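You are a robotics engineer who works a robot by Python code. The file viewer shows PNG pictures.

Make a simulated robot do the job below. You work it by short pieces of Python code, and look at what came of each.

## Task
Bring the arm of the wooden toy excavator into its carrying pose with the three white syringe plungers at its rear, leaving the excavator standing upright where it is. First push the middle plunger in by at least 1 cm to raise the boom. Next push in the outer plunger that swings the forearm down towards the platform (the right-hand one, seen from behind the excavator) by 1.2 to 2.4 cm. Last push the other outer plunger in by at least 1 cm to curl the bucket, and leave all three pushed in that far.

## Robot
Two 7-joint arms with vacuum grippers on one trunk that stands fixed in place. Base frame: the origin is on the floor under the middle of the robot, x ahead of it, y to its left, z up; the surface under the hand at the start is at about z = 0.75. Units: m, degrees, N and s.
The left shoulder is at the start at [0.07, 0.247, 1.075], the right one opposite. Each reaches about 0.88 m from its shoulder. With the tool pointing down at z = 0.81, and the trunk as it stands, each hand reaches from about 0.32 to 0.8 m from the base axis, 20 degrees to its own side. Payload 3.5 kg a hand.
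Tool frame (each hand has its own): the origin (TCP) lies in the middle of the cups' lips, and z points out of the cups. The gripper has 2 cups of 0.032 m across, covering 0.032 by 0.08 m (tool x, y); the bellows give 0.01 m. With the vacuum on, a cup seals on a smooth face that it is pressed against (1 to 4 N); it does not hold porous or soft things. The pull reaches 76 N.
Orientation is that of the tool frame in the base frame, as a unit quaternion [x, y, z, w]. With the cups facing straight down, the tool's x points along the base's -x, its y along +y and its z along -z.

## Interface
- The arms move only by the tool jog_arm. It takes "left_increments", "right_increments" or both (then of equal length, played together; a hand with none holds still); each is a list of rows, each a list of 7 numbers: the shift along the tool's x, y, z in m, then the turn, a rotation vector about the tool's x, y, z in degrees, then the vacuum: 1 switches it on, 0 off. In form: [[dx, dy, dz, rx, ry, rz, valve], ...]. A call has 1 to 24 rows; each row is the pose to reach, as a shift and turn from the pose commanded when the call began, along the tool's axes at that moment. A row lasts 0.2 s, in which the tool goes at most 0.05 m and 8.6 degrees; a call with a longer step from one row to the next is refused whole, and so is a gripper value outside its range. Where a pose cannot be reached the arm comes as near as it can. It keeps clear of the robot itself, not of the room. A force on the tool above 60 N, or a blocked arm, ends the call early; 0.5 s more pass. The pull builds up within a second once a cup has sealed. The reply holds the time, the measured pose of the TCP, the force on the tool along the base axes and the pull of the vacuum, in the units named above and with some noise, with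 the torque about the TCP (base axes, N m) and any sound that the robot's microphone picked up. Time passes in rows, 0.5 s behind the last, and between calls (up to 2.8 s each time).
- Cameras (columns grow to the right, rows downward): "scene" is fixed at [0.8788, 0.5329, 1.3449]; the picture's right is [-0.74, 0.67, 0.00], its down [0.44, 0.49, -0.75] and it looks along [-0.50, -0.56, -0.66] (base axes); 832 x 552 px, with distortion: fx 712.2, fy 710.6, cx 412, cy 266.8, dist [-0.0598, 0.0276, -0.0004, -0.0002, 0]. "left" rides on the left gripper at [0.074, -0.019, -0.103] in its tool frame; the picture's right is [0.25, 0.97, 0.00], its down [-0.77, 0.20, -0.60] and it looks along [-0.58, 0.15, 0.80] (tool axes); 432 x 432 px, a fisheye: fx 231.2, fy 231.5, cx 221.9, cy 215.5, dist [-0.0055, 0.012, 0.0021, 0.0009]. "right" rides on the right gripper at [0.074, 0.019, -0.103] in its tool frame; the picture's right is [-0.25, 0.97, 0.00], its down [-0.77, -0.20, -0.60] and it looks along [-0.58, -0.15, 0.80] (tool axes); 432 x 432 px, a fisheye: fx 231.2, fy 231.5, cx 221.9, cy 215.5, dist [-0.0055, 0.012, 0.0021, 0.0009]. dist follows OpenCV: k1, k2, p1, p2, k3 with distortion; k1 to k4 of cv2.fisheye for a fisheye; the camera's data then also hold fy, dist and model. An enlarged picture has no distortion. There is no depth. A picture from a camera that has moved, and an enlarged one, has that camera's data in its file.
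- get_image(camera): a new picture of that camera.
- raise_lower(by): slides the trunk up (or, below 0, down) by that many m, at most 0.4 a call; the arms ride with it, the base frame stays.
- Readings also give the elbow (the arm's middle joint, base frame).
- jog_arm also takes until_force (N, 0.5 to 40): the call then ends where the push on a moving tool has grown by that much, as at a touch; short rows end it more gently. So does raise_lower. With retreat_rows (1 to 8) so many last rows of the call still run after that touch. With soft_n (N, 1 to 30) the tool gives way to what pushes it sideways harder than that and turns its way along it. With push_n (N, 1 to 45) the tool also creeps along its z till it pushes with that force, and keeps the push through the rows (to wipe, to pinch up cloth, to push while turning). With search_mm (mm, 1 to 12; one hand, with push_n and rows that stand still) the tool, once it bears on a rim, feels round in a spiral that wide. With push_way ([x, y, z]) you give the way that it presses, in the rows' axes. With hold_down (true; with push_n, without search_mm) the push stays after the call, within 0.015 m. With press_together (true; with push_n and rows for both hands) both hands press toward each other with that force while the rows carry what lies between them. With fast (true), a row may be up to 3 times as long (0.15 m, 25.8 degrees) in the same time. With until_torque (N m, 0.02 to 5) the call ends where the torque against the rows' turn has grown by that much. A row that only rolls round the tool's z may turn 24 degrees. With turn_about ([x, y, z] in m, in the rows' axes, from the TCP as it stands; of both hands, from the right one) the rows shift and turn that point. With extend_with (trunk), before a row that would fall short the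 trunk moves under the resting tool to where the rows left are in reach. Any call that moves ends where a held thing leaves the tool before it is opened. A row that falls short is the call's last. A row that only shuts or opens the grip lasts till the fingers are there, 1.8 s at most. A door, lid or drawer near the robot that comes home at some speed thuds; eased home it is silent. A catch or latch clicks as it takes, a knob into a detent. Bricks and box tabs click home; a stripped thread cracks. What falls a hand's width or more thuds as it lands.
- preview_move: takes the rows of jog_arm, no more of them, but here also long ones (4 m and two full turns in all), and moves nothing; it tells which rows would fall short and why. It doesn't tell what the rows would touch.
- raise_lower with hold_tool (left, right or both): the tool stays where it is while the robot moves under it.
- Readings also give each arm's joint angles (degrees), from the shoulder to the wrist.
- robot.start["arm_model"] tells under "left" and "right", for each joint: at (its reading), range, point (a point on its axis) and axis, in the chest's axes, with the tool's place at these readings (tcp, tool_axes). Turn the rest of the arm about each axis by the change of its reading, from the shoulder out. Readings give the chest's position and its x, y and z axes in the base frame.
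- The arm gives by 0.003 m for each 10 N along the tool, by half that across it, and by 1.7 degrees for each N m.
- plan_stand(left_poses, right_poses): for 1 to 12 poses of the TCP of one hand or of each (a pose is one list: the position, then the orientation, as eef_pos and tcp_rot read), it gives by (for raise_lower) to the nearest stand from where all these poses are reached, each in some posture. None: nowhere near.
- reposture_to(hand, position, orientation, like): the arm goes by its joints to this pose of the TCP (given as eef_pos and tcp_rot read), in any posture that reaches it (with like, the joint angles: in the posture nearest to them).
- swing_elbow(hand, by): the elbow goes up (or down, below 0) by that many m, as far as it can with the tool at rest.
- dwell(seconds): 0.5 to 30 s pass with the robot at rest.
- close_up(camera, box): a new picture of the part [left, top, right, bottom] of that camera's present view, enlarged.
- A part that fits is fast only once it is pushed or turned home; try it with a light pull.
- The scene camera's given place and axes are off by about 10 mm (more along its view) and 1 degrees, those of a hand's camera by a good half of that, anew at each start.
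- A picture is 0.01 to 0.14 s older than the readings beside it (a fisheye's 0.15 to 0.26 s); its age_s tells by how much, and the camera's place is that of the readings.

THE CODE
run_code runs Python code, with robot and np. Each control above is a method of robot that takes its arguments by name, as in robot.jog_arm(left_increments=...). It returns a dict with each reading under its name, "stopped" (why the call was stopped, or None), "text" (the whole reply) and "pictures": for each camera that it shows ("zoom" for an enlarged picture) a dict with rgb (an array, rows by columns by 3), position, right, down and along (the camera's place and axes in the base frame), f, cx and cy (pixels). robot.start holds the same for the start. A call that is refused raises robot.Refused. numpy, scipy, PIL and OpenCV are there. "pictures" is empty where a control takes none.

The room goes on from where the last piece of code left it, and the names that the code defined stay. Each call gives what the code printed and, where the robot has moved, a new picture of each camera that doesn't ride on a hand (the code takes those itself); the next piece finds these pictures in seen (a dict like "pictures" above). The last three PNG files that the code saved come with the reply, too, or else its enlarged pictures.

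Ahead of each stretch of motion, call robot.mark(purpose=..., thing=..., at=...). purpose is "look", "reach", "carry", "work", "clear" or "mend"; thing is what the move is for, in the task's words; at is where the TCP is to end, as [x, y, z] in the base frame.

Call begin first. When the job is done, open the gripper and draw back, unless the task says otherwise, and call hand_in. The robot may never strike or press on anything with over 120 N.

Request:
begin()

```text
The code runs in /workdir/runs/start0.
clock: 0.0
left_eef_pos: [0.4396, 0.3108, 0.9593]
left_tcp_rot: [0.0, 1.0, -0.001, 0.001]
left_ft_force: [0.6, 0.7, -0.2]
left_ft_torque: [-0.01, 0.02, 0.01]
left_pull: 0.1
left_joint angles: [158.3, -4.5, -17.1, 123.5, -12.8, -36.1, -6.8]
left_elbow: [0.2288, 0.2274, 1.396]
right_eef_pos: [0.6264, -0.0952, 0.9492]
right_tcp_rot: [-0.001, 1.0, 0.0, 0.0]
right_ft_force: [-0.4, 0.6, 0.4]
right_ft_torque: [0.0, 0.01, -0.01]
right_pull: 0.1
right_joint angles: [132.7, -7.1, 20.0, 75.8, 17.9, -56.0, 3.7]
right_elbow: [0.3477, -0.1924, 1.2913]
trunk travel left (down, up): [-0.571, 0.269]
chest position: [0.0002, 0.0002, 1.0743]
chest axes: [[1.0, 0.0004, -0.0002], [-0.0004, 1.0, -0.0001], [0.0002, 0.0001, 1.0]]
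at 0 s; pictures: scene
```

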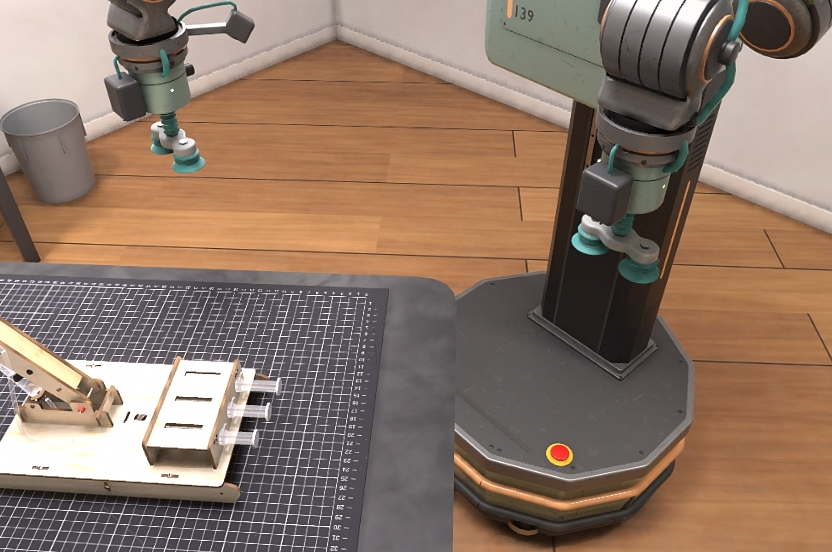

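```python
from PIL import Image
import cv2
print(robot.start.keys())
print(robot.start["arm_model"])
def save(p,name,s=1):
    im=Image.fromarray(p['rgb'])
    if s!=1: im=im.resize((im.width*s,im.height*s),Image.LANCZOS)
    im.save(name)
L0=robot.get_image(camera='left')['pictures']['left']
R0=robot.get_image(camera='right')['pictures']['right']
S0=robot.start['pictures']['scene']
for p in (S0,L0,R0): print({k:v for k,v in p.items() if k!='rgb'})
z=robot.close_up(camera='scene',box=[130,340,310,510])
print(z['text'])
Z0=z['pictures']['zoom']
print({k:v for k,v in Z0.items() if k!='rgb'},Z0['rgb'].shape)
save(L0,'l.png',2);save(R0,'r.png',2);save(Z0,'z.png')
```

```text
dict_keys(['stopped', 'text', 'clock', 'left_eef_pos', 'left_tcp_rot', 'left_ft_force', 'left_ft_torque', 'left_pull', 'left_joint angles', 'left_elbow', 'right_eef_pos', 'right_tcp_rot', 'right_ft_force', 'right_ft_torque', 'right_pull', 'right_joint angles', 'right_elbow', 'trunk travel left (down, up)', 'chest position', 'chest axes', 'pictures', 'arm_model'])
{'left': {'at': [158.25, -4.53, -17.15, 123.46, -12.82, -36.1, -6.81], 'range': [[-66.0, 170.0], [-23.0, 147.0], [-147.0, 147.0], [2.0, 144.0], [-84.0, 84.0], [-115.0, 115.0], [-172.0, 172.0]], 'point': [[0.0698, 0.1741, 0.0001], [0.0698, 0.2466, 0.0001], [0.1094, 0.2382, 0.0993], [0.2296, 0.2275, 0.3206], [0.3938, 0.3045, 0.1372], [0.4393, 0.3099, 0.0744], [0.4393, 0.3099, 0.0194]], 'axis': [[0.0, -1.0, -0.0001], [-0.9289, 0.0, 0.3703], [-0.3692, 0.079, -0.926], [-0.246, 0.9525, 0.1794], [0.8021, 0.0961, 0.5894], [0.119, -0.9929, 0.0], [-0.0001, -0.0001, 1.0]], 'slides': [False, False, False, False, False, False, False], 'tcp': [0.4393, 0.31, -0.1156], 'tool_axes': [[-1.0, -0.0004, -0.0001], [-0.0004, 1.0, 0.0001], [0.0001, 0.0001, -1.0]]}, 'right':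 {'at': [132.71, -7.05, 19.96, 75.79, 17.95, -56.01, 3.68], 'range': [[-66.0, 170.0], [-23.0, 147.0], [-147.0, 147.0], [2.0, 144.0], [-84.0, 84.0], [-115.0, 115.0], [-172.0, 172.0]], 'point': [[0.0698, -0.1743, 0.0001], [0.0698, -0.2468, 0.0001], [0.148, -0.2336, 0.0722], [0.3492, -0.1924, 0.2183], [0.563, -0.0995, 0.1079], [0.6272, -0.0953, 0.0645], [0.6272, -0.0953, 0.0095]], 'axis': [[0.0, -1.0, -0.0001], [0.6784, 0.0, -0.7347], [0.7291, 0.1227, 0.6733], [-0.3164, 0.9328, 0.1726], [-0.5579, -0.0358, -0.8292], [0.0645, -0.9979, -0.0004], [0.0001, 0.0004, -1.0]], 'slides': [False, False, False, False, False, False, False], 'tcp': [0.6273, -0.0952, -0.1255], 'tool_axes': [[-1.0, -0.0004, -0.0001], [-0.0004, 1.0, 0.0004], [0.0001, 0.0004, -1.0]]}}
{'position': array([0.8788, 0.5329, 1.3449]), 'right': array([-0.7432,  0.6691,  0.    ]), 'down': array([ 0.4391,  0.4878, -0.7545]), 'along': array([-0.5048, -0.5607, -0.6563]), 'f': 712.2, 'cx': 412.0, 'cy': 266.8, 'fy': 710.6, 'dist': array([-0.0598,  0.0276, -0.0004, -0.0002,  0.    ]), 'model': 'radial', 'age_s': 0.076}
{'position': array([0.3661, 0.2896, 1.0615]), 'right': array([-2.530e-01,  9.675e-01,  9.000e-04]), 'down': array([0.7715, 0.2012, 0.6035]), 'along': array([ 0.5838,  0.1533, -0.7974]), 'f': 231.2, 'cx': 221.9, 'cy': 215.5, 'fy': 231.5, 'dist': array([-0.0055,  0.012 ,  0.0021,  0.0009]), 'model': 'fisheye', 'age_s': 0.166}
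{'position': array([ 0.5535, -0.0741,  1.052 ]), 'right': array([ 2.51e-01,  9.68e-01, -4.00e-04]), 'down': array([ 0.7715, -0.1997,  0.6042]), 'along': array([ 0.5847, -0.1519, -0.7968]), 'f': 231.2, 'cx': 221.9, 'cy': 215.5, 'fy': 231.5, 'dist': array([-0.0055,  0.012 ,  0.0021,  0.0009]), 'model': 'fisheye', 'age_s': 0.231}
3.16 times; it has an f, cx and cy of its own
{'position': array([0.8788, 0.5329, 1.3449]), 'right': array([-0.7432,  0.6691,  0.    ]), 'down': array([ 0.4391,  0.4878, -0.7545]), 'along': array([-0.5048, -0.5607, -0.6563]), 'f': 2253.4, 'cx': 1030.5, 'cy': -232.7, 'age_s': 0.076} (550, 832, 3)
at 0 s; pictures: l.png, r.png, z.png
```

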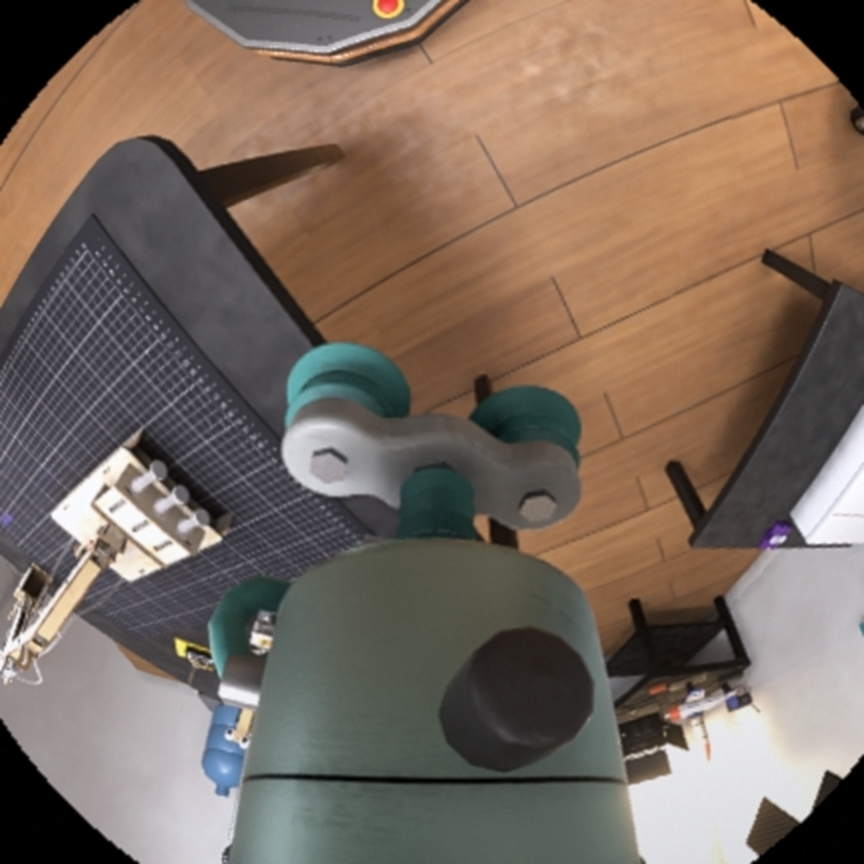

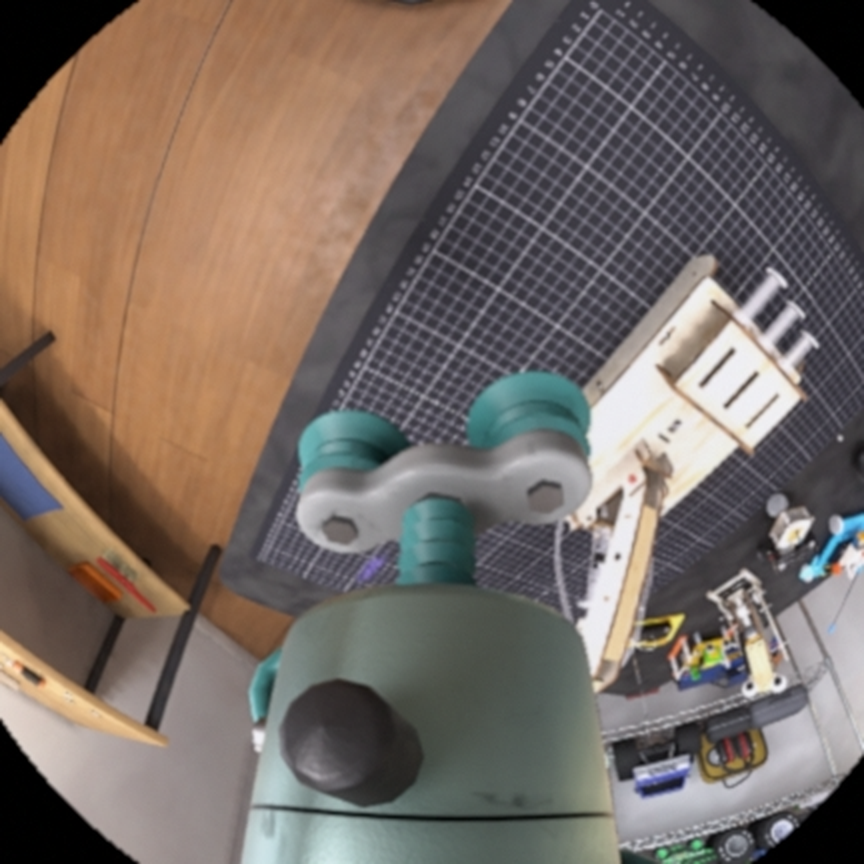

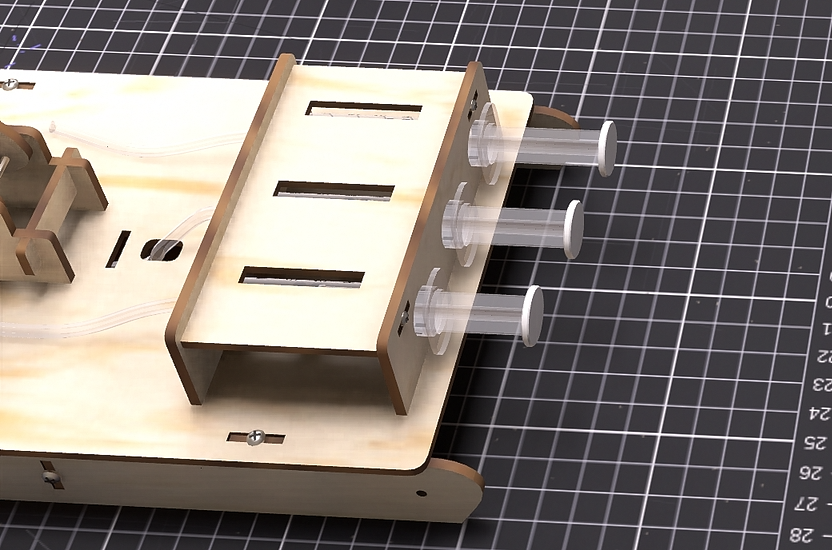

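```python
def cu(cam,box,name=None):
    z=robot.close_up(camera=cam,box=box)
    p=z['pictures']['zoom']
    print(z['text'],{k:v for k,v in p.items() if k!='rgb'},p['rgb'].shape)
    if name: save(p,name)
    return p
ZS=cu('scene',[205,365,295,455],'zs.png')
ZL=cu('left',[45,205,125,285],'zl.png')
ZR=cu('right',[320,115,420,235],'zr.png')
```

```text
6.00 times; it has an f, cx and cy of its own {'position': array([0.8788, 0.5329, 1.3449]), 'right': array([-0.7432,  0.6691,  0.    ]), 'down': array([ 0.4391,  0.4878, -0.7545]), 'along': array([-0.5048, -0.5607, -0.6563]), 'f': 4276.6, 'cx': 1395.2, 'cy': -592.8, 'age_s': 0.076} (550, 832, 3)
3.39 times; it has an f, cx and cy of its own {'position': array([0.3661, 0.2896, 1.0615]), 'right': array([-2.530e-01,  9.675e-01,  9.000e-04]), 'down': array([0.7715, 0.2012, 0.6035]), 'along': array([ 0.5838,  0.1533, -0.7974]), 'f': 783.7, 'cx': 781.5, 'cy': 84.7, 'age_s': 0.166} (432, 432, 3)
2.32 times; it has an f, cx and cy of its own {'position': array([ 0.5535, -0.0741,  1.052 ]), 'right': array([ 2.51e-01,  9.68e-01, -4.00e-04]), 'down': array([ 0.7715, -0.1997,  0.6042]), 'along': array([ 0.5847, -0.1519, -0.7968]), 'f': 537.2, 'cx': -243.8, 'cy': 356.5, 'age_s': 0.231} (432, 432, 3)
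at 0 s; pictures: zs.png, zl.png, zr.png
```

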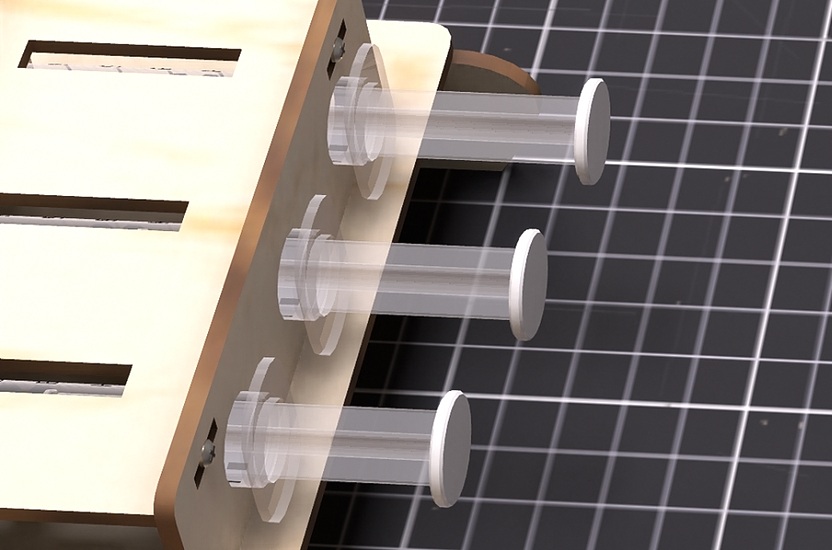

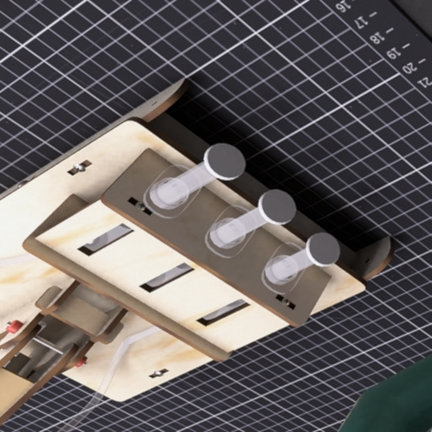

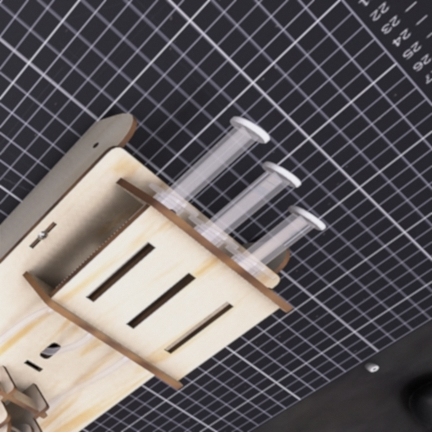

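```python
def ray(p,u,v):
    if p.get('model')=='fisheye':
        K=np.array([[p['f'],0,p['cx']],[0,p['fy'],p['cy']],[0,0,1]])
        x,y=cv2.fisheye.undistortPoints(np.array([[[u,v]]],float),K,np.array(p['dist']))[0,0]
    elif p.get('model')=='radial':
        K=np.array([[p['f'],0,p['cx']],[0,p['fy'],p['cy']],[0,0,1]])
        x,y=cv2.undistortPoints(np.array([[[u,v]]],float),K,np.array(p['dist']))[0,0]
    else:
        x=(u-p['cx'])/p['f'];y=(v-p['cy'])/p['f']
    d=p['right']*x+p['down']*y+p['along']
    return np.array(p['position']),d/np.linalg.norm(d)
def tri(obs):
    A=np.zeros((3,3));b=np.zeros(3);rs=[]
    for p,u,v in obs:
        o,d=ray(p,u,v);M=np.eye(3)-np.outer(d,d);A+=M;b+=M@o;rs.append((o,M))
    X=np.linalg.solve(A,b)
    return X,[round(1000*np.linalg.norm(M@(X-o)),1) for o,M in rs]
def proj(p,X):
    d=np.array(X)-p['position'];c=np.array([d@p['right'],d@p['down'],d@p['along']])
    if p.get('model')=='fisheye':
        r=np.hypot(c[0],c[1]);th=np.arctan2(r,c[2]);k=p['dist'];td=th*(1+k[0]*th**2+k[1]*th**4+k[2]*th**6+k[3]*th**8)
        return np.array([p['cx']+p['f']*td*c[0]/r,p['cy']+p['fy']*td*c[1]/r])
    if p.get('model')=='radial':
        K=np.array([[p['f'],0,p['cx']],[0,p['fy'],p['cy']],[0,0,1]])
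        return cv2.projectPoints(c[None],np.zeros(3),np.zeros(3),K,np.array(p['dist']))[0][0,0]
    return np.array([p['cx']+p['f']*c[0]/c[2],p['cy']+p['f']*c[1]/c[2]])
def onz(p,u,v,z):
    o,d=ray(p,u,v);return o+d*(z-o[2])/d[2]
np.set_printoptions(precision=4,suppress=True)
caps={'A':[(ZS,597,131),(ZL,226,160),(ZR,251,127)],'M':[(ZS,534,285),(ZL,278.5,206),(ZR,282,173)],'B':[(ZS,455,449),(ZL,323,248),(ZR,309,217)]}
for k,o in caps.items():
    print(k,tri(o),tri(o[1:]),tri(o[:2]))
ZS2=cu('scene',[0,290,300,520],'zs.png')
ZL2=cu('left',[0,210,125,350],'zl.png')
ZR2=cu('right',[260,120,420,360],'zr.png')
```

```text
A (array([0.6688, 0.113 , 0.8006]), [np.float64(7.0), np.float64(8.0), np.float64(7.5)]) (array([0.661 , 0.113 , 0.8074]), [np.float64(5.2), np.float64(5.2)]) (array([0.6719, 0.1036, 0.79  ]), [np.float64(1.9), np.float64(1.9)])
M (array([0.6942, 0.1324, 0.8009]), [np.float64(6.5), np.float64(8.0), np.float64(7.5)]) (array([0.686 , 0.1317, 0.8075]), [np.float64(5.3), np.float64(5.3)]) (array([0.6975, 0.1239, 0.7906]), [np.float64(1.8), np.float64(1.8)])
B (array([0.7204, 0.1506, 0.8014]), [np.float64(6.5), np.float64(8.4), np.float64(7.9)]) (array([0.7112, 0.1494, 0.8084]), [np.float64(5.7), np.float64(5.7)]) (array([0.724 , 0.1423, 0.7908]), [np.float64(1.8), np.float64(1.8)])
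2.33 times; it has an f, cx and cy of its own {'position': array([0.8788, 0.5329, 1.3449]), 'right': array([-0.7432,  0.6691,  0.    ]), 'down': array([ 0.4391,  0.4878, -0.7545]), 'along': array([-0.5048, -0.5607, -0.6563]), 'f': 1657.5, 'cx': 1036.9, 'cy': -54.3, 'age_s': 0.076} (550, 832, 3)
1.50 times; it has an f, cx and cy of its own {'position': array([0.3661, 0.2896, 1.0615]), 'right': array([-0.253 ,  0.9675,  0.0009]), 'down': array([0.7715, 0.2012, 0.6035]), 'along': array([ 0.5838,  0.1533, -0.7974]), 'f': 345.9, 'cx': 586.1, 'cy': 44.3, 'age_s': 0.166} (432, 432, 3)
1.15 times; it has an f, cx and cy of its own {'position': array([ 0.5535, -0.0741,  1.052 ]), 'right': array([ 0.251 ,  0.968 , -0.0004]), 'down': array([ 0.7715, -0.1997,  0.6042]), 'along': array([ 0.5847, -0.1519, -0.7968]), 'f': 266.7, 'cx': 6.9, 'cy': 159.8, 'age_s': 0.231} (432, 432, 3)
at 0 s; pictures: zs.png, zl.png, zr.png
```

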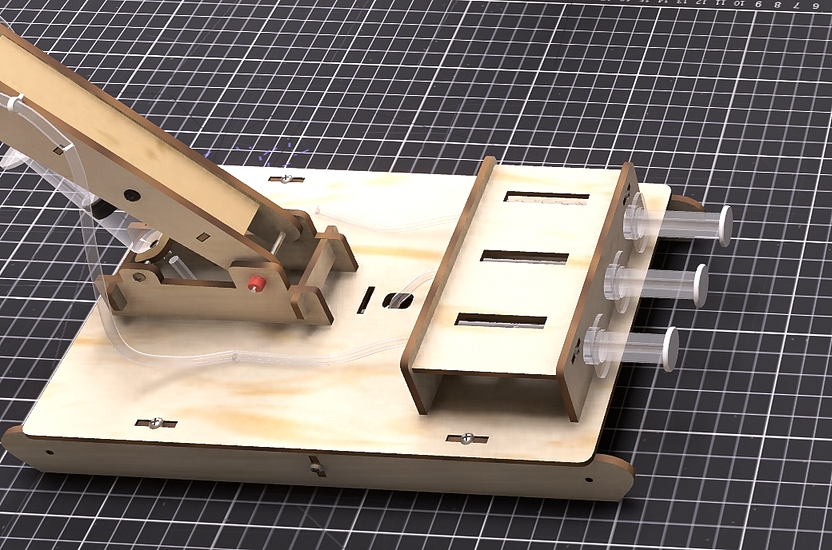

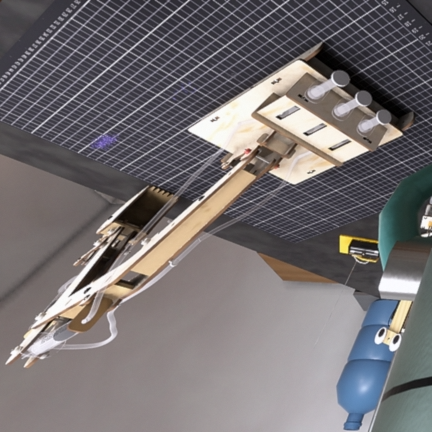

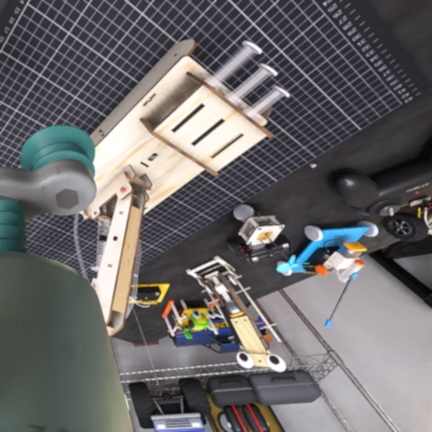

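```python
def projN(p,X):
    d=np.asarray(X,float)-p['position'];x=d@p['right'];y=d@p['down'];z=d@p['along']
    if p.get('model')=='fisheye':
        r=np.hypot(x,y)+1e-12;th=np.arctan2(r,z);k=p['dist'];td=th*(1+k[0]*th**2+k[1]*th**4+k[2]*th**6+k[3]*th**8)
        return np.stack([p['cx']+p['f']*td*x/r,p['cy']+p['fy']*td*y/r],-1)
    a=x/z;b=y/z
    if p.get('model')=='radial':
        k1,k2,p1,p2,k3=p['dist'];r2=a*a+b*b;g=1+k1*r2+k2*r2**2+k3*r2**3
        return np.stack([p['cx']+p['f']*(a*g+2*p1*a*b+p2*(r2+2*a*a)),p['cy']+p['fy']*(b*g+p1*(r2+2*b*b)+2*p2*a*b)],-1)
    return np.stack([p['cx']+p['f']*a,p['cy']+p['f']*b],-1)
def rect(p,z,x0=0.35,x1=0.95,y0=-0.2,y1=0.4,res=0.0006):
    xs=np.arange(x0,x1,res);ys=np.arange(y1,y0,-res)
    X,Y=np.meshgrid(xs,ys);P=np.stack([X,Y,np.full_like(X,z)],-1)
    uv=projN(p,P).astype(np.float32)
    return cv2.remap(p['rgb'],uv[...,0],uv[...,1],cv2.INTER_CUBIC)
GS=cu('scene',[130,260,470,500],'zs.png')
GL=cu('left',[10,100,140,250],'zl.png')
GR=cu('right',[260,0,430,170],'zr.png')
save(GL,'zl.png',2);save(GR,'zr.png',2)
```

```text
2.26 times; it has an f, cx and cy of its own {'position': array([0.8788, 0.5329, 1.3449]), 'right': array([-0.7432,  0.6691,  0.    ]), 'down': array([ 0.4391,  0.4878, -0.7545]), 'along': array([-0.5048, -0.5607, -0.6563]), 'f': 1606.7, 'cx': 672.7, 'cy': 15.2, 'age_s': 0.076} (550, 832, 3)
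1.71 times; it has an f, cx and cy of its own {'position': array([0.3661, 0.2896, 1.0615]), 'right': array([-0.253 ,  0.9675,  0.0009]), 'down': array([0.7715, 0.2012, 0.6035]), 'along': array([ 0.5838,  0.1533, -0.7974]), 'f': 394.3, 'cx': 578.9, 'cy': 331.6, 'age_s': 0.166} (432, 432, 3)
0.95 times; it has an f, cx and cy of its own {'position': array([ 0.5535, -0.0741,  1.052 ]), 'right': array([ 0.251 ,  0.968 , -0.0004]), 'down': array([ 0.7715, -0.1997,  0.6042]), 'along': array([ 0.5847, -0.1519, -0.7968]), 'f': 218.6, 'cx': -37.1, 'cy': 468.7, 'age_s': 0.231} (432, 432, 3)
at 0 s; pictures: zs.png, zl.png, zr.png
```

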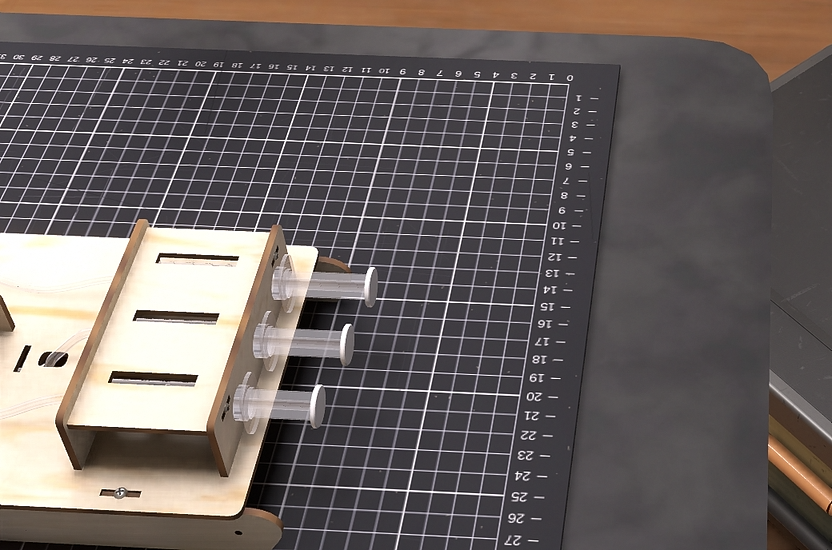

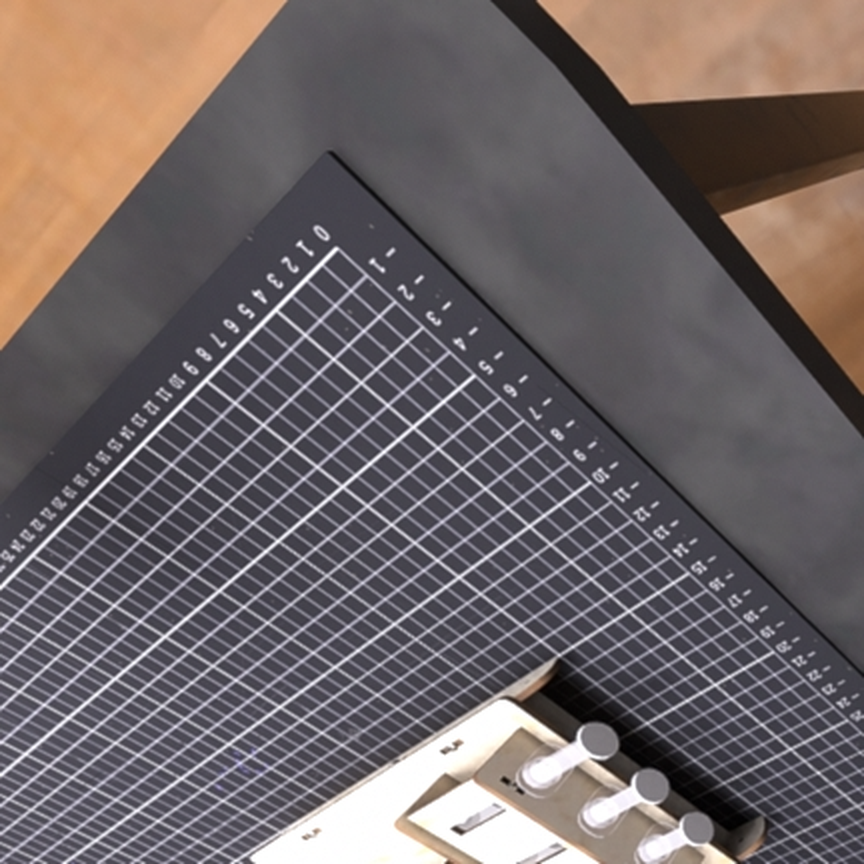

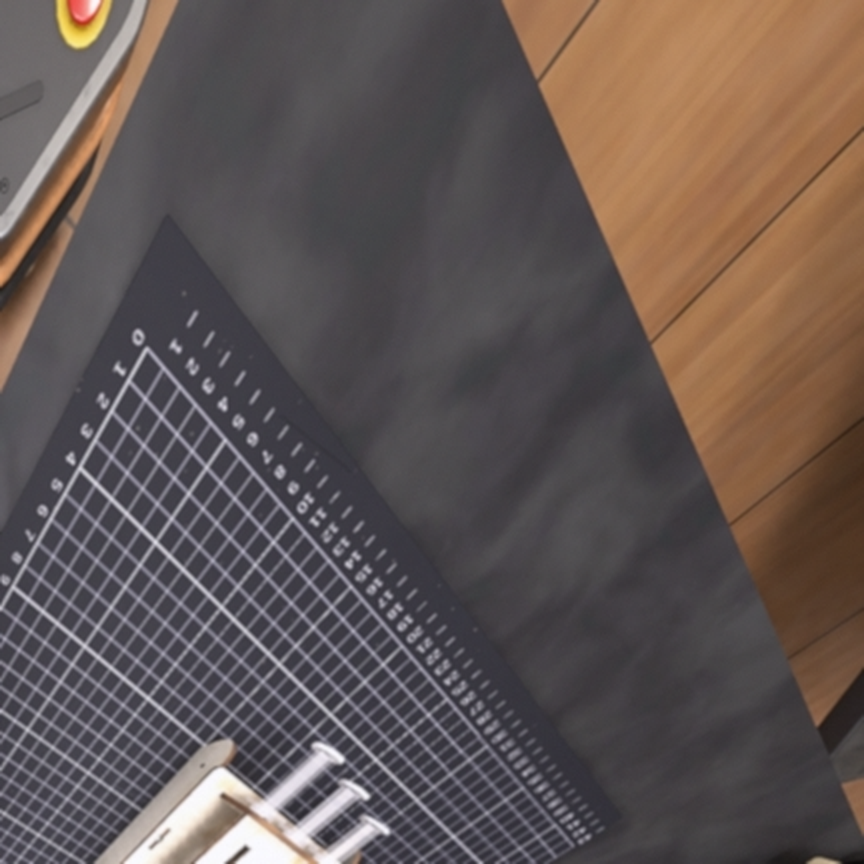

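```python
from scipy.optimize import least_squares
from scipy.spatial.transform import Rotation as Rot
from scipy import ndimage as ndi
h=lambda u:(u+0.5)/2-0.5
man={'scene':(GS,[(0,0,569,85),(4,0,492,83),(9,0,399,80),(0,5,558,152),(0,10,547,225),(0,15,534,306),(0,20,520,397),(0,25,504,497),(19,0,215,72)]),
'left':(GL,[(i,j,h(u),h(v)) for i,j,u,v in [(0,0,335,249),(0,5,475,377),(0,10,591,484),(0,15,689,574),(0,20,775,652),(4,0,273,314),(9,0,206,381)]]),
'right':(GR,[(i,j,h(u),h(v)) for i,j,u,v in [(0,0,148,348),(4,0,80,467),(9,0,13,588),(0,5,228,438),(0,10,299,517)]])}
for c,(p,l) in man.items():
    print(c)
    for i,j,u,v in l: print(i,j,onz(p,u,v,0.75))
for ij in [(0,0),(4,0),(9,0),(0,5),(0,10)]:
    print(ij,tri([(p,)+[e[2:] for e in l if e[:2]==ij][0] for c,(p,l) in man.items()]))
for n,p in (('zs',S0),('zl',L0),('zr',R0)):
    Image.fromarray(rect(p,0.75)).save(n+'.png')
```

```text
scene
0 0 [0.5009 0.0298 0.75  ]
4 0 [0.5307 0.0009 0.75  ]
9 0 [ 0.5665 -0.0345  0.75  ]
0 5 [0.5367 0.0648 0.75  ]
0 10 [0.572  0.0999 0.75  ]
0 15 [0.6078 0.1351 0.75  ]
0 20 [0.644 0.171 0.75 ]
0 25 [0.6799 0.2062 0.75  ]
19 0 [ 0.637  -0.1065  0.75  ]
left
0 0 [0.4896 0.0209 0.75  ]
0 5 [0.5261 0.0575 0.75  ]
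0 10 [0.5625 0.0936 0.75  ]
0 15 [0.5985 0.1295 0.75  ]
0 20 [0.6346 0.1661 0.75  ]
4 0 [ 0.5197 -0.0091  0.75  ]
9 0 [ 0.5542 -0.0441  0.75  ]
right
0 0 [0.4919 0.0399 0.75  ]
4 0 [0.5205 0.0101 0.75  ]
9 0 [ 0.5575 -0.027   0.75  ]
0 5 [0.5283 0.077  0.75  ]
0 10 [0.5658 0.1155 0.75  ]
(0, 0) (array([0.4939, 0.0313, 0.7547]), [np.float64(8.5), np.float64(8.6), np.float64(6.4)])
(4, 0) (array([0.5229, 0.0022, 0.7543]), [np.float64(8.9), np.float64(8.4), np.float64(6.7)])
(9, 0) (array([ 0.5584, -0.0342,  0.7522]), [np.float64(8.3), np.float64(8.9), np.float64(6.8)])
(0, 5) (array([0.5299, 0.0668, 0.755 ]), [np.float64(8.4), np.float64(8.5), np.float64(7.0)])
(0, 10) (array([0.566 , 0.1027, 0.7561]), [np.float64(8.2), np.float64(8.9), np.float64(7.6)])
at 0 s; pictures: zs.png, zl.png, zr.png
```

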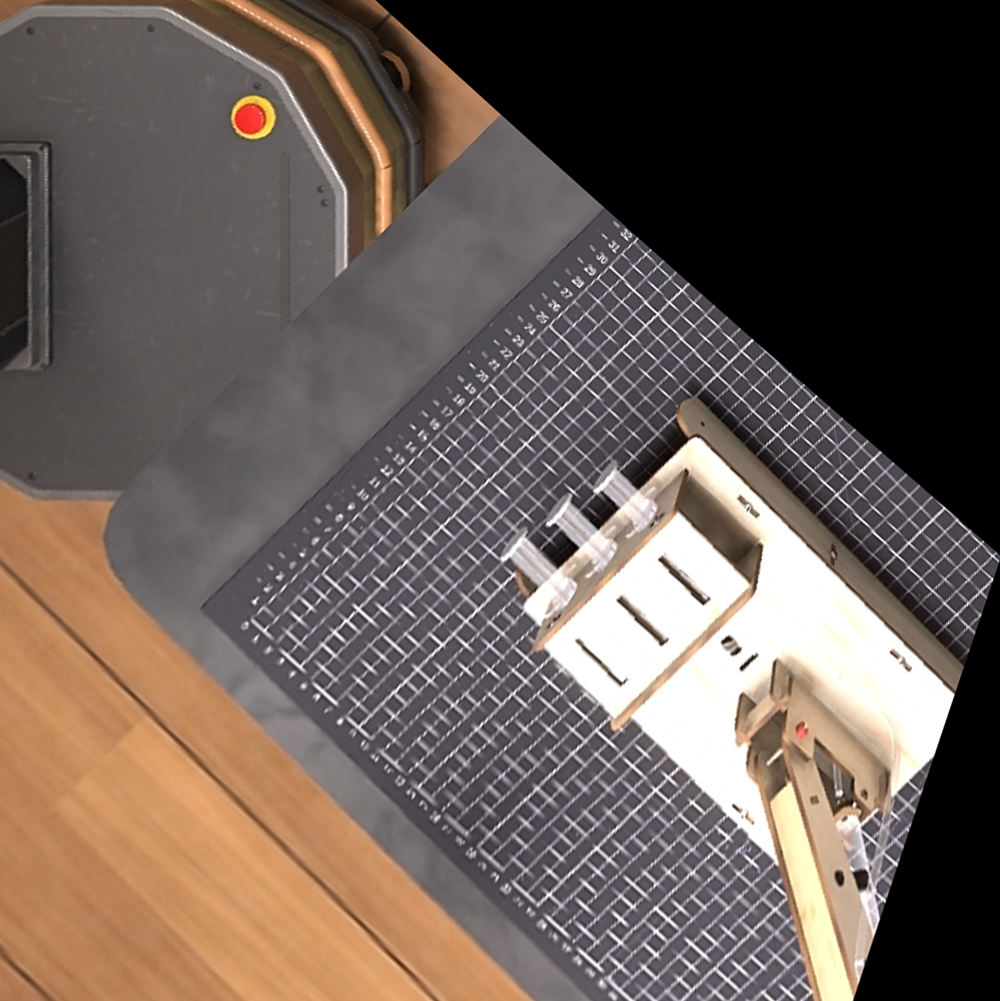

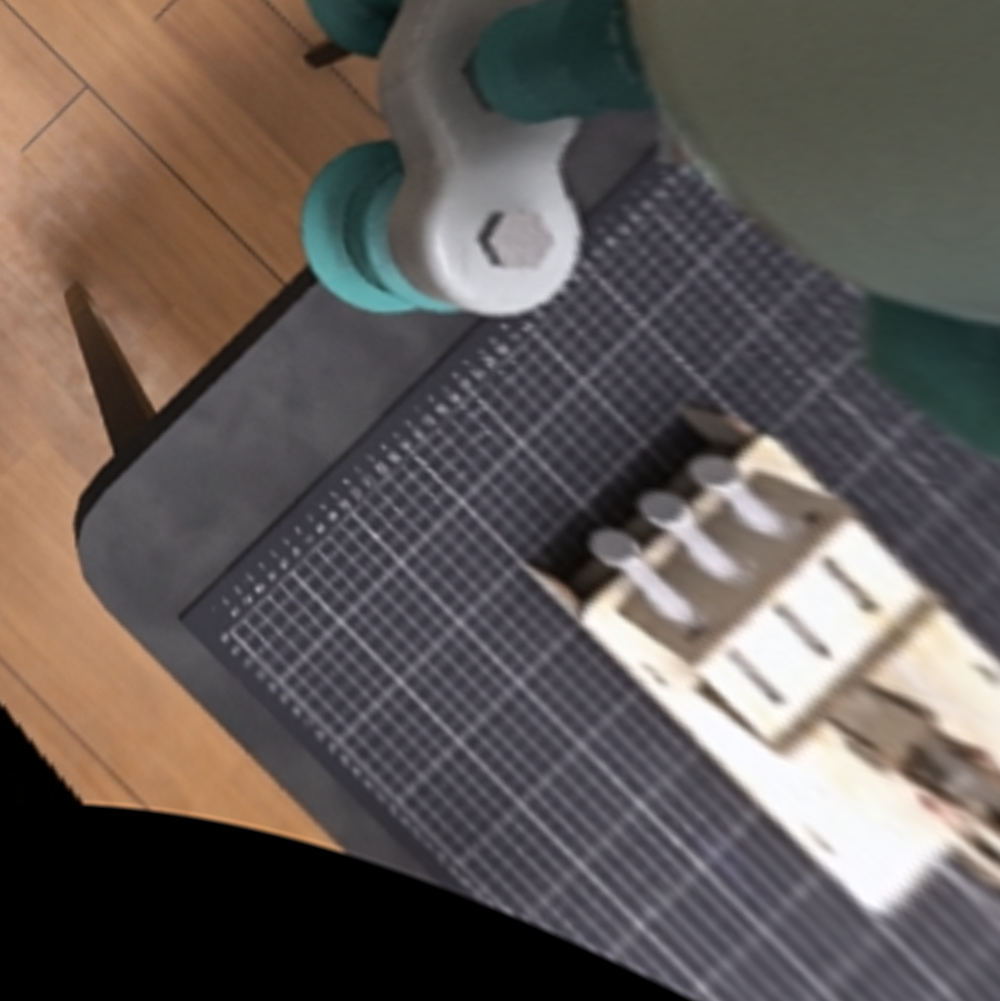

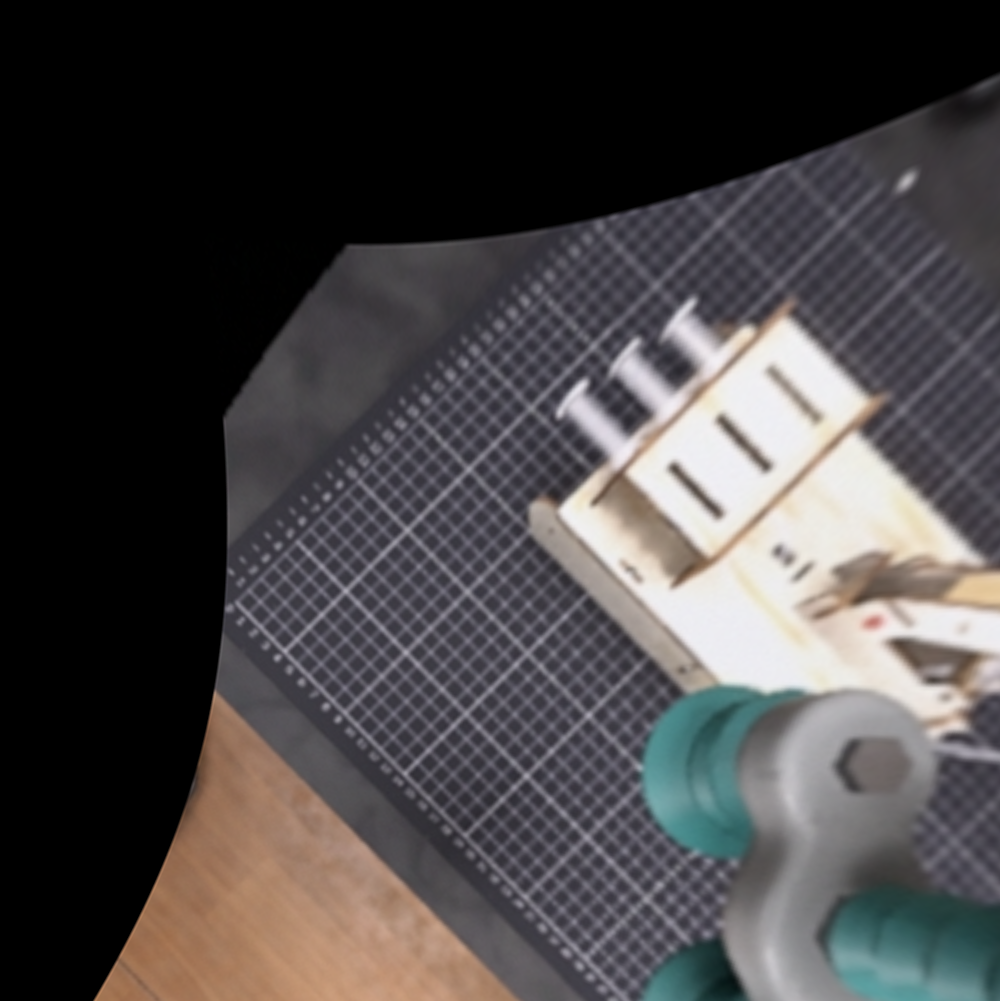

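```python
def camR(p):
    M=np.stack([p['right'],p['down'],p['along']],1);U,_,Vt=np.linalg.svd(M);return U@Vt
def withpose(p,pose):
    q=dict(p);R=Rot.from_rotvec(pose[3:]).as_matrix();q['position']=np.array(pose[:3]);q['right'],q['down'],q['along']=R.T;return q
G0=np.array([0.494,0.031,0.755]);RG0=Rot.from_euler('z',-45,degrees=True).as_matrix()
def toG(p,G0=G0,RG=RG0): return np.r_[RG.T@(p['position']-G0),Rot.from_matrix(RG.T@camR(p)).as_rotvec()]
def detect(p,pose,irange,jrange,minpx=5.5):
    q=withpose(p,pose);g=p['rgb'].astype(np.float32);gray=g.mean(2);H,W=gray.shape;out=[]
    t=np.linspace(-0.005,0.005,41);X,Y=np.meshgrid(t,t)
    for i in irange:
        for j in jrange:
            c=np.array([i*.01,j*.01,0])
            if (c-q['position'])@q['along']<0.02: continue
            uv0=projN(q,np.array([c,c+[.01,0,0],c+[0,.01,0]]))
            if not(0<uv0[0,0]<W and 0<uv0[0,1]<H): continue
            J=np.stack([uv0[1]-uv0[0],uv0[2]-uv0[0]],1);det=abs(np.linalg.det(J))
            if min(det/np.linalg.norm(J[:,0]),det/np.linalg.norm(J[:,1]))<minpx: continue
            uv=projN(q,np.stack([X+c[0],Y+c[1],0*X],-1)).astype(np.float32)
            if uv.min()<1 or uv[...,0].max()>W-2 or uv[...,1].max()>H-2: continue
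            pa=cv2.remap(gray,uv[...,0],uv[...,1],cv2.INTER_CUBIC)
            a=ndi.gaussian_filter1d(pa.mean(0),2);b=ndi.gaussian_filter1d(pa.mean(1),2)
            ia=a.argmax();ib=b.argmax()
            if not(5<ia<35 and 5<ib<35): continue
            fa=ia+0.5*(a[ia-1]-a[ia+1])/(a[ia-1]-2*a[ia]+a[ia+1]);fb=ib+0.5*(b[ib-1]-b[ib+1])/(b[ib-1]-2*b[ib]+b[ib+1])
            dx=(fa-20)*.00025;dy=(fb-20)*.00025
            T=np.maximum(np.exp(-(X-dx)**2/2/.0008**2),np.exp(-(Y-dy)**2/2/.0008**2))
            cc=np.corrcoef(T.ravel(),pa.ravel())[0,1]
            if cc<0.72: continue
            out.append((c,projN(q,c+[dx,dy,0])))
    return out
def fitgrid(pics,pose,stages=((10,12),(15,18),(22,25),(40,45),(40,45)),verbose=True):
    for im,jm in stages:
        obs=[(p,detect(p,pose,range(1,im),range(1,jm))) for p in pics]
        obs=[(p,np.array([o[0] for o in l]),np.array([o[1] for o in l])) for p,l in obs if l]
        f=lambda x:np.concatenate([(projN(withpose(p,x),C)-U).ravel() for p,C,U in obs])
        r=least_squares(f,pose,loss='cauchy',f_scale=0.5,x_scale=0.01);pose=r.x
    if verbose: print([len(C) for p,C,U in obs],'rms',np.sqrt(np.mean(r.fun**2)),'med',np.median(abs(r.fun)))
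    return pose
def cuq(cam,box): return robot.close_up(camera=cam,box=box)['pictures']['zoom']
pics={'scene':[GS,Z0,ZS2,cuq('scene',[0,270,200,400]),cuq('scene',[200,270,400,400]),cuq('scene',[200,420,400,552]),cuq('scene',[0,420,200,552])],
'left':[GL,ZL]+[cuq('left',b) for b in ([15,115,75,175],[5,160,65,220],[55,160,115,220],[95,210,155,270],[0,220,50,280],[55,270,115,320])],
'right':[ZR,GR]+[cuq('right',b) for b in ([270,10,350,90],[225,70,305,150],[180,120,260,200],[340,60,410,130],[360,170,430,240],[130,240,200,300])]}
poseG={}
for c,(p,l) in man.items():
    x0=toG(p)
    f=lambda x:np.r_[np.concatenate([projN(withpose(p,x),[i*.01-(0.001 if i==0 else 0),j*.01,0])-[u,v] for i,j,u,v in l]),(x-x0)[:3]/0.01,(x-x0)[3:]/0.01]
    x=least_squares(f,x0,x_scale=0.01).x
    poseG[c]=x=fitgrid(pics[c],x)
    RG=camR(p)@Rot.from_rotvec(x[3:]).as_matrix().T
    print(c,x,'grid origin',p['position']-RG@x[:3],Rot.from_matrix(RG).as_euler('xyz',degrees=True))
for k,o in caps.items():
    print(k,tri([(withpose(p,poseG[c]),u,v) for (p,u,v),c in zip(o,('scene','left','right'))]))
```

```text
[337, 90, 394, 79, 86, 71, 16] rms 0.17796204661032167 med 0.10828428834628312
scene [-0.0922  0.6227  0.5794 -0.0797  2.8264 -1.3091] grid origin [0.5055 0.0354 0.7575] [  0.7204   0.1449 -45.2731]
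[562, 327, 128, 347, 121, 149, 232, 205] rms 0.18284893006963068 med 0.0919022247108785
left [-0.2694  0.0999  0.3057  0.7377  2.7391  0.9145] grid origin [0.4863 0.0275 0.7568] [  0.1428  -0.2575 -45.2667]
[273, 317, 109, 98, 85, 111, 204] rms 0.2593946290653489 med 0.14021126842479248
right [ 0.1202 -0.0314  0.2922  1.3328  2.3616  0.7798] grid origin [0.4939 0.0356 0.76  ] [  0.5856  -0.0407 -45.4862]
A (array([0.0628, 0.1808, 0.0453]), [np.float64(0.1), np.float64(0.1), np.float64(0.1)])
M (array([0.0667, 0.212 , 0.0454]), [np.float64(0.2), np.float64(0.1), np.float64(0.2)])
B (array([0.0719, 0.243 , 0.0457]), [np.float64(0.3), np.float64(0.5), np.float64(0.4)])
at 0 s; pictures: 027_zoom.png, 028_zoom.png, 029_zoom.png
```

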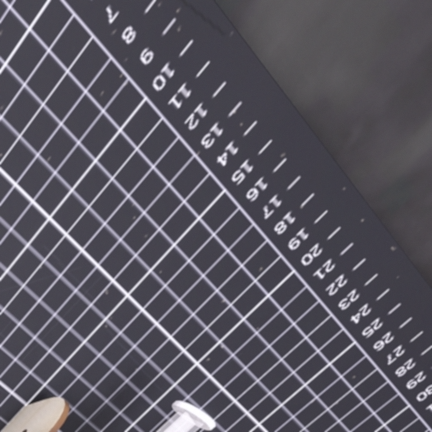

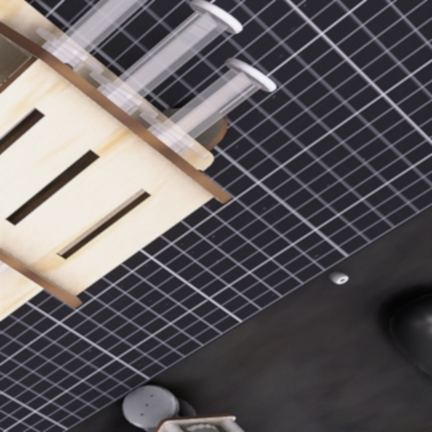

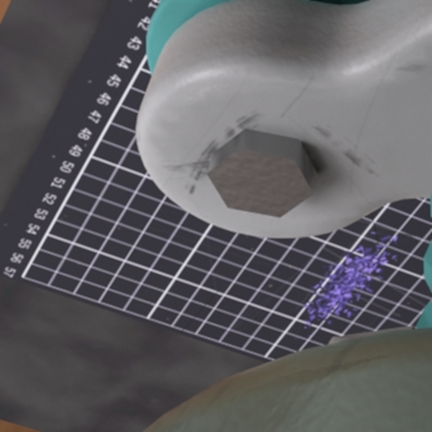

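```python
CSL=cu('scene',[560,205,680,295],'a.png')
CSR=cu('scene',[130,100,230,185],'b.png')
CL=cu('left',[135,140,300,280]);CR=cu('right',[140,150,305,290])
Image.fromarray(np.hstack([CL['rgb'],CR['rgb']])).resize((1728,864),Image.LANCZOS).save('c.png')
```

```text
6.05 times; it has an f, cx and cy of its own {'position': array([0.8788, 0.5329, 1.3449]), 'right': array([-0.7432,  0.6691,  0.    ]), 'down': array([ 0.4391,  0.4878, -0.7545]), 'along': array([-0.5048, -0.5607, -0.6563]), 'f': 4309.0, 'cx': -851.0, 'cy': 377.7, 'age_s': 0.076} (550, 832, 3)
6.34 times; it has an f, cx and cy of its own {'position': array([0.8788, 0.5329, 1.3449]), 'right': array([-0.7432,  0.6691,  0.    ]), 'down': array([ 0.4391,  0.4878, -0.7545]), 'along': array([-0.5048, -0.5607, -0.6563]), 'f': 4518.0, 'cx': 1900.4, 'cy': 1072.4, 'age_s': 0.076} (550, 832, 3)
2.41 times; it has an f, cx and cy of its own {'position': array([0.3661, 0.2896, 1.0615]), 'right': array([-0.253 ,  0.9675,  0.0009]), 'down': array([0.7715, 0.2012, 0.6035]), 'along': array([ 0.5838,  0.1533, -0.7974]), 'f': 556.9, 'cx': 228.4, 'cy': 231.2, 'age_s': 0.166} (432, 432, 3)
2.41 times; it has an f, cx and cy of its own {'position': array([ 0.5535, -0.0741,  1.052 ]), 'right': array([ 0.251 ,  0.968 , -0.0004]), 'down': array([ 0.7715, -0.1997,  0.6042]), 'along': array([ 0.5847, -0.1519, -0.7968]), 'f': 557.7, 'cx': 214.1, 'cy': 203.3, 'age_s': 0.231} (432, 432, 3)
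at 0 s; pictures: a.png, b.png, c.png
```

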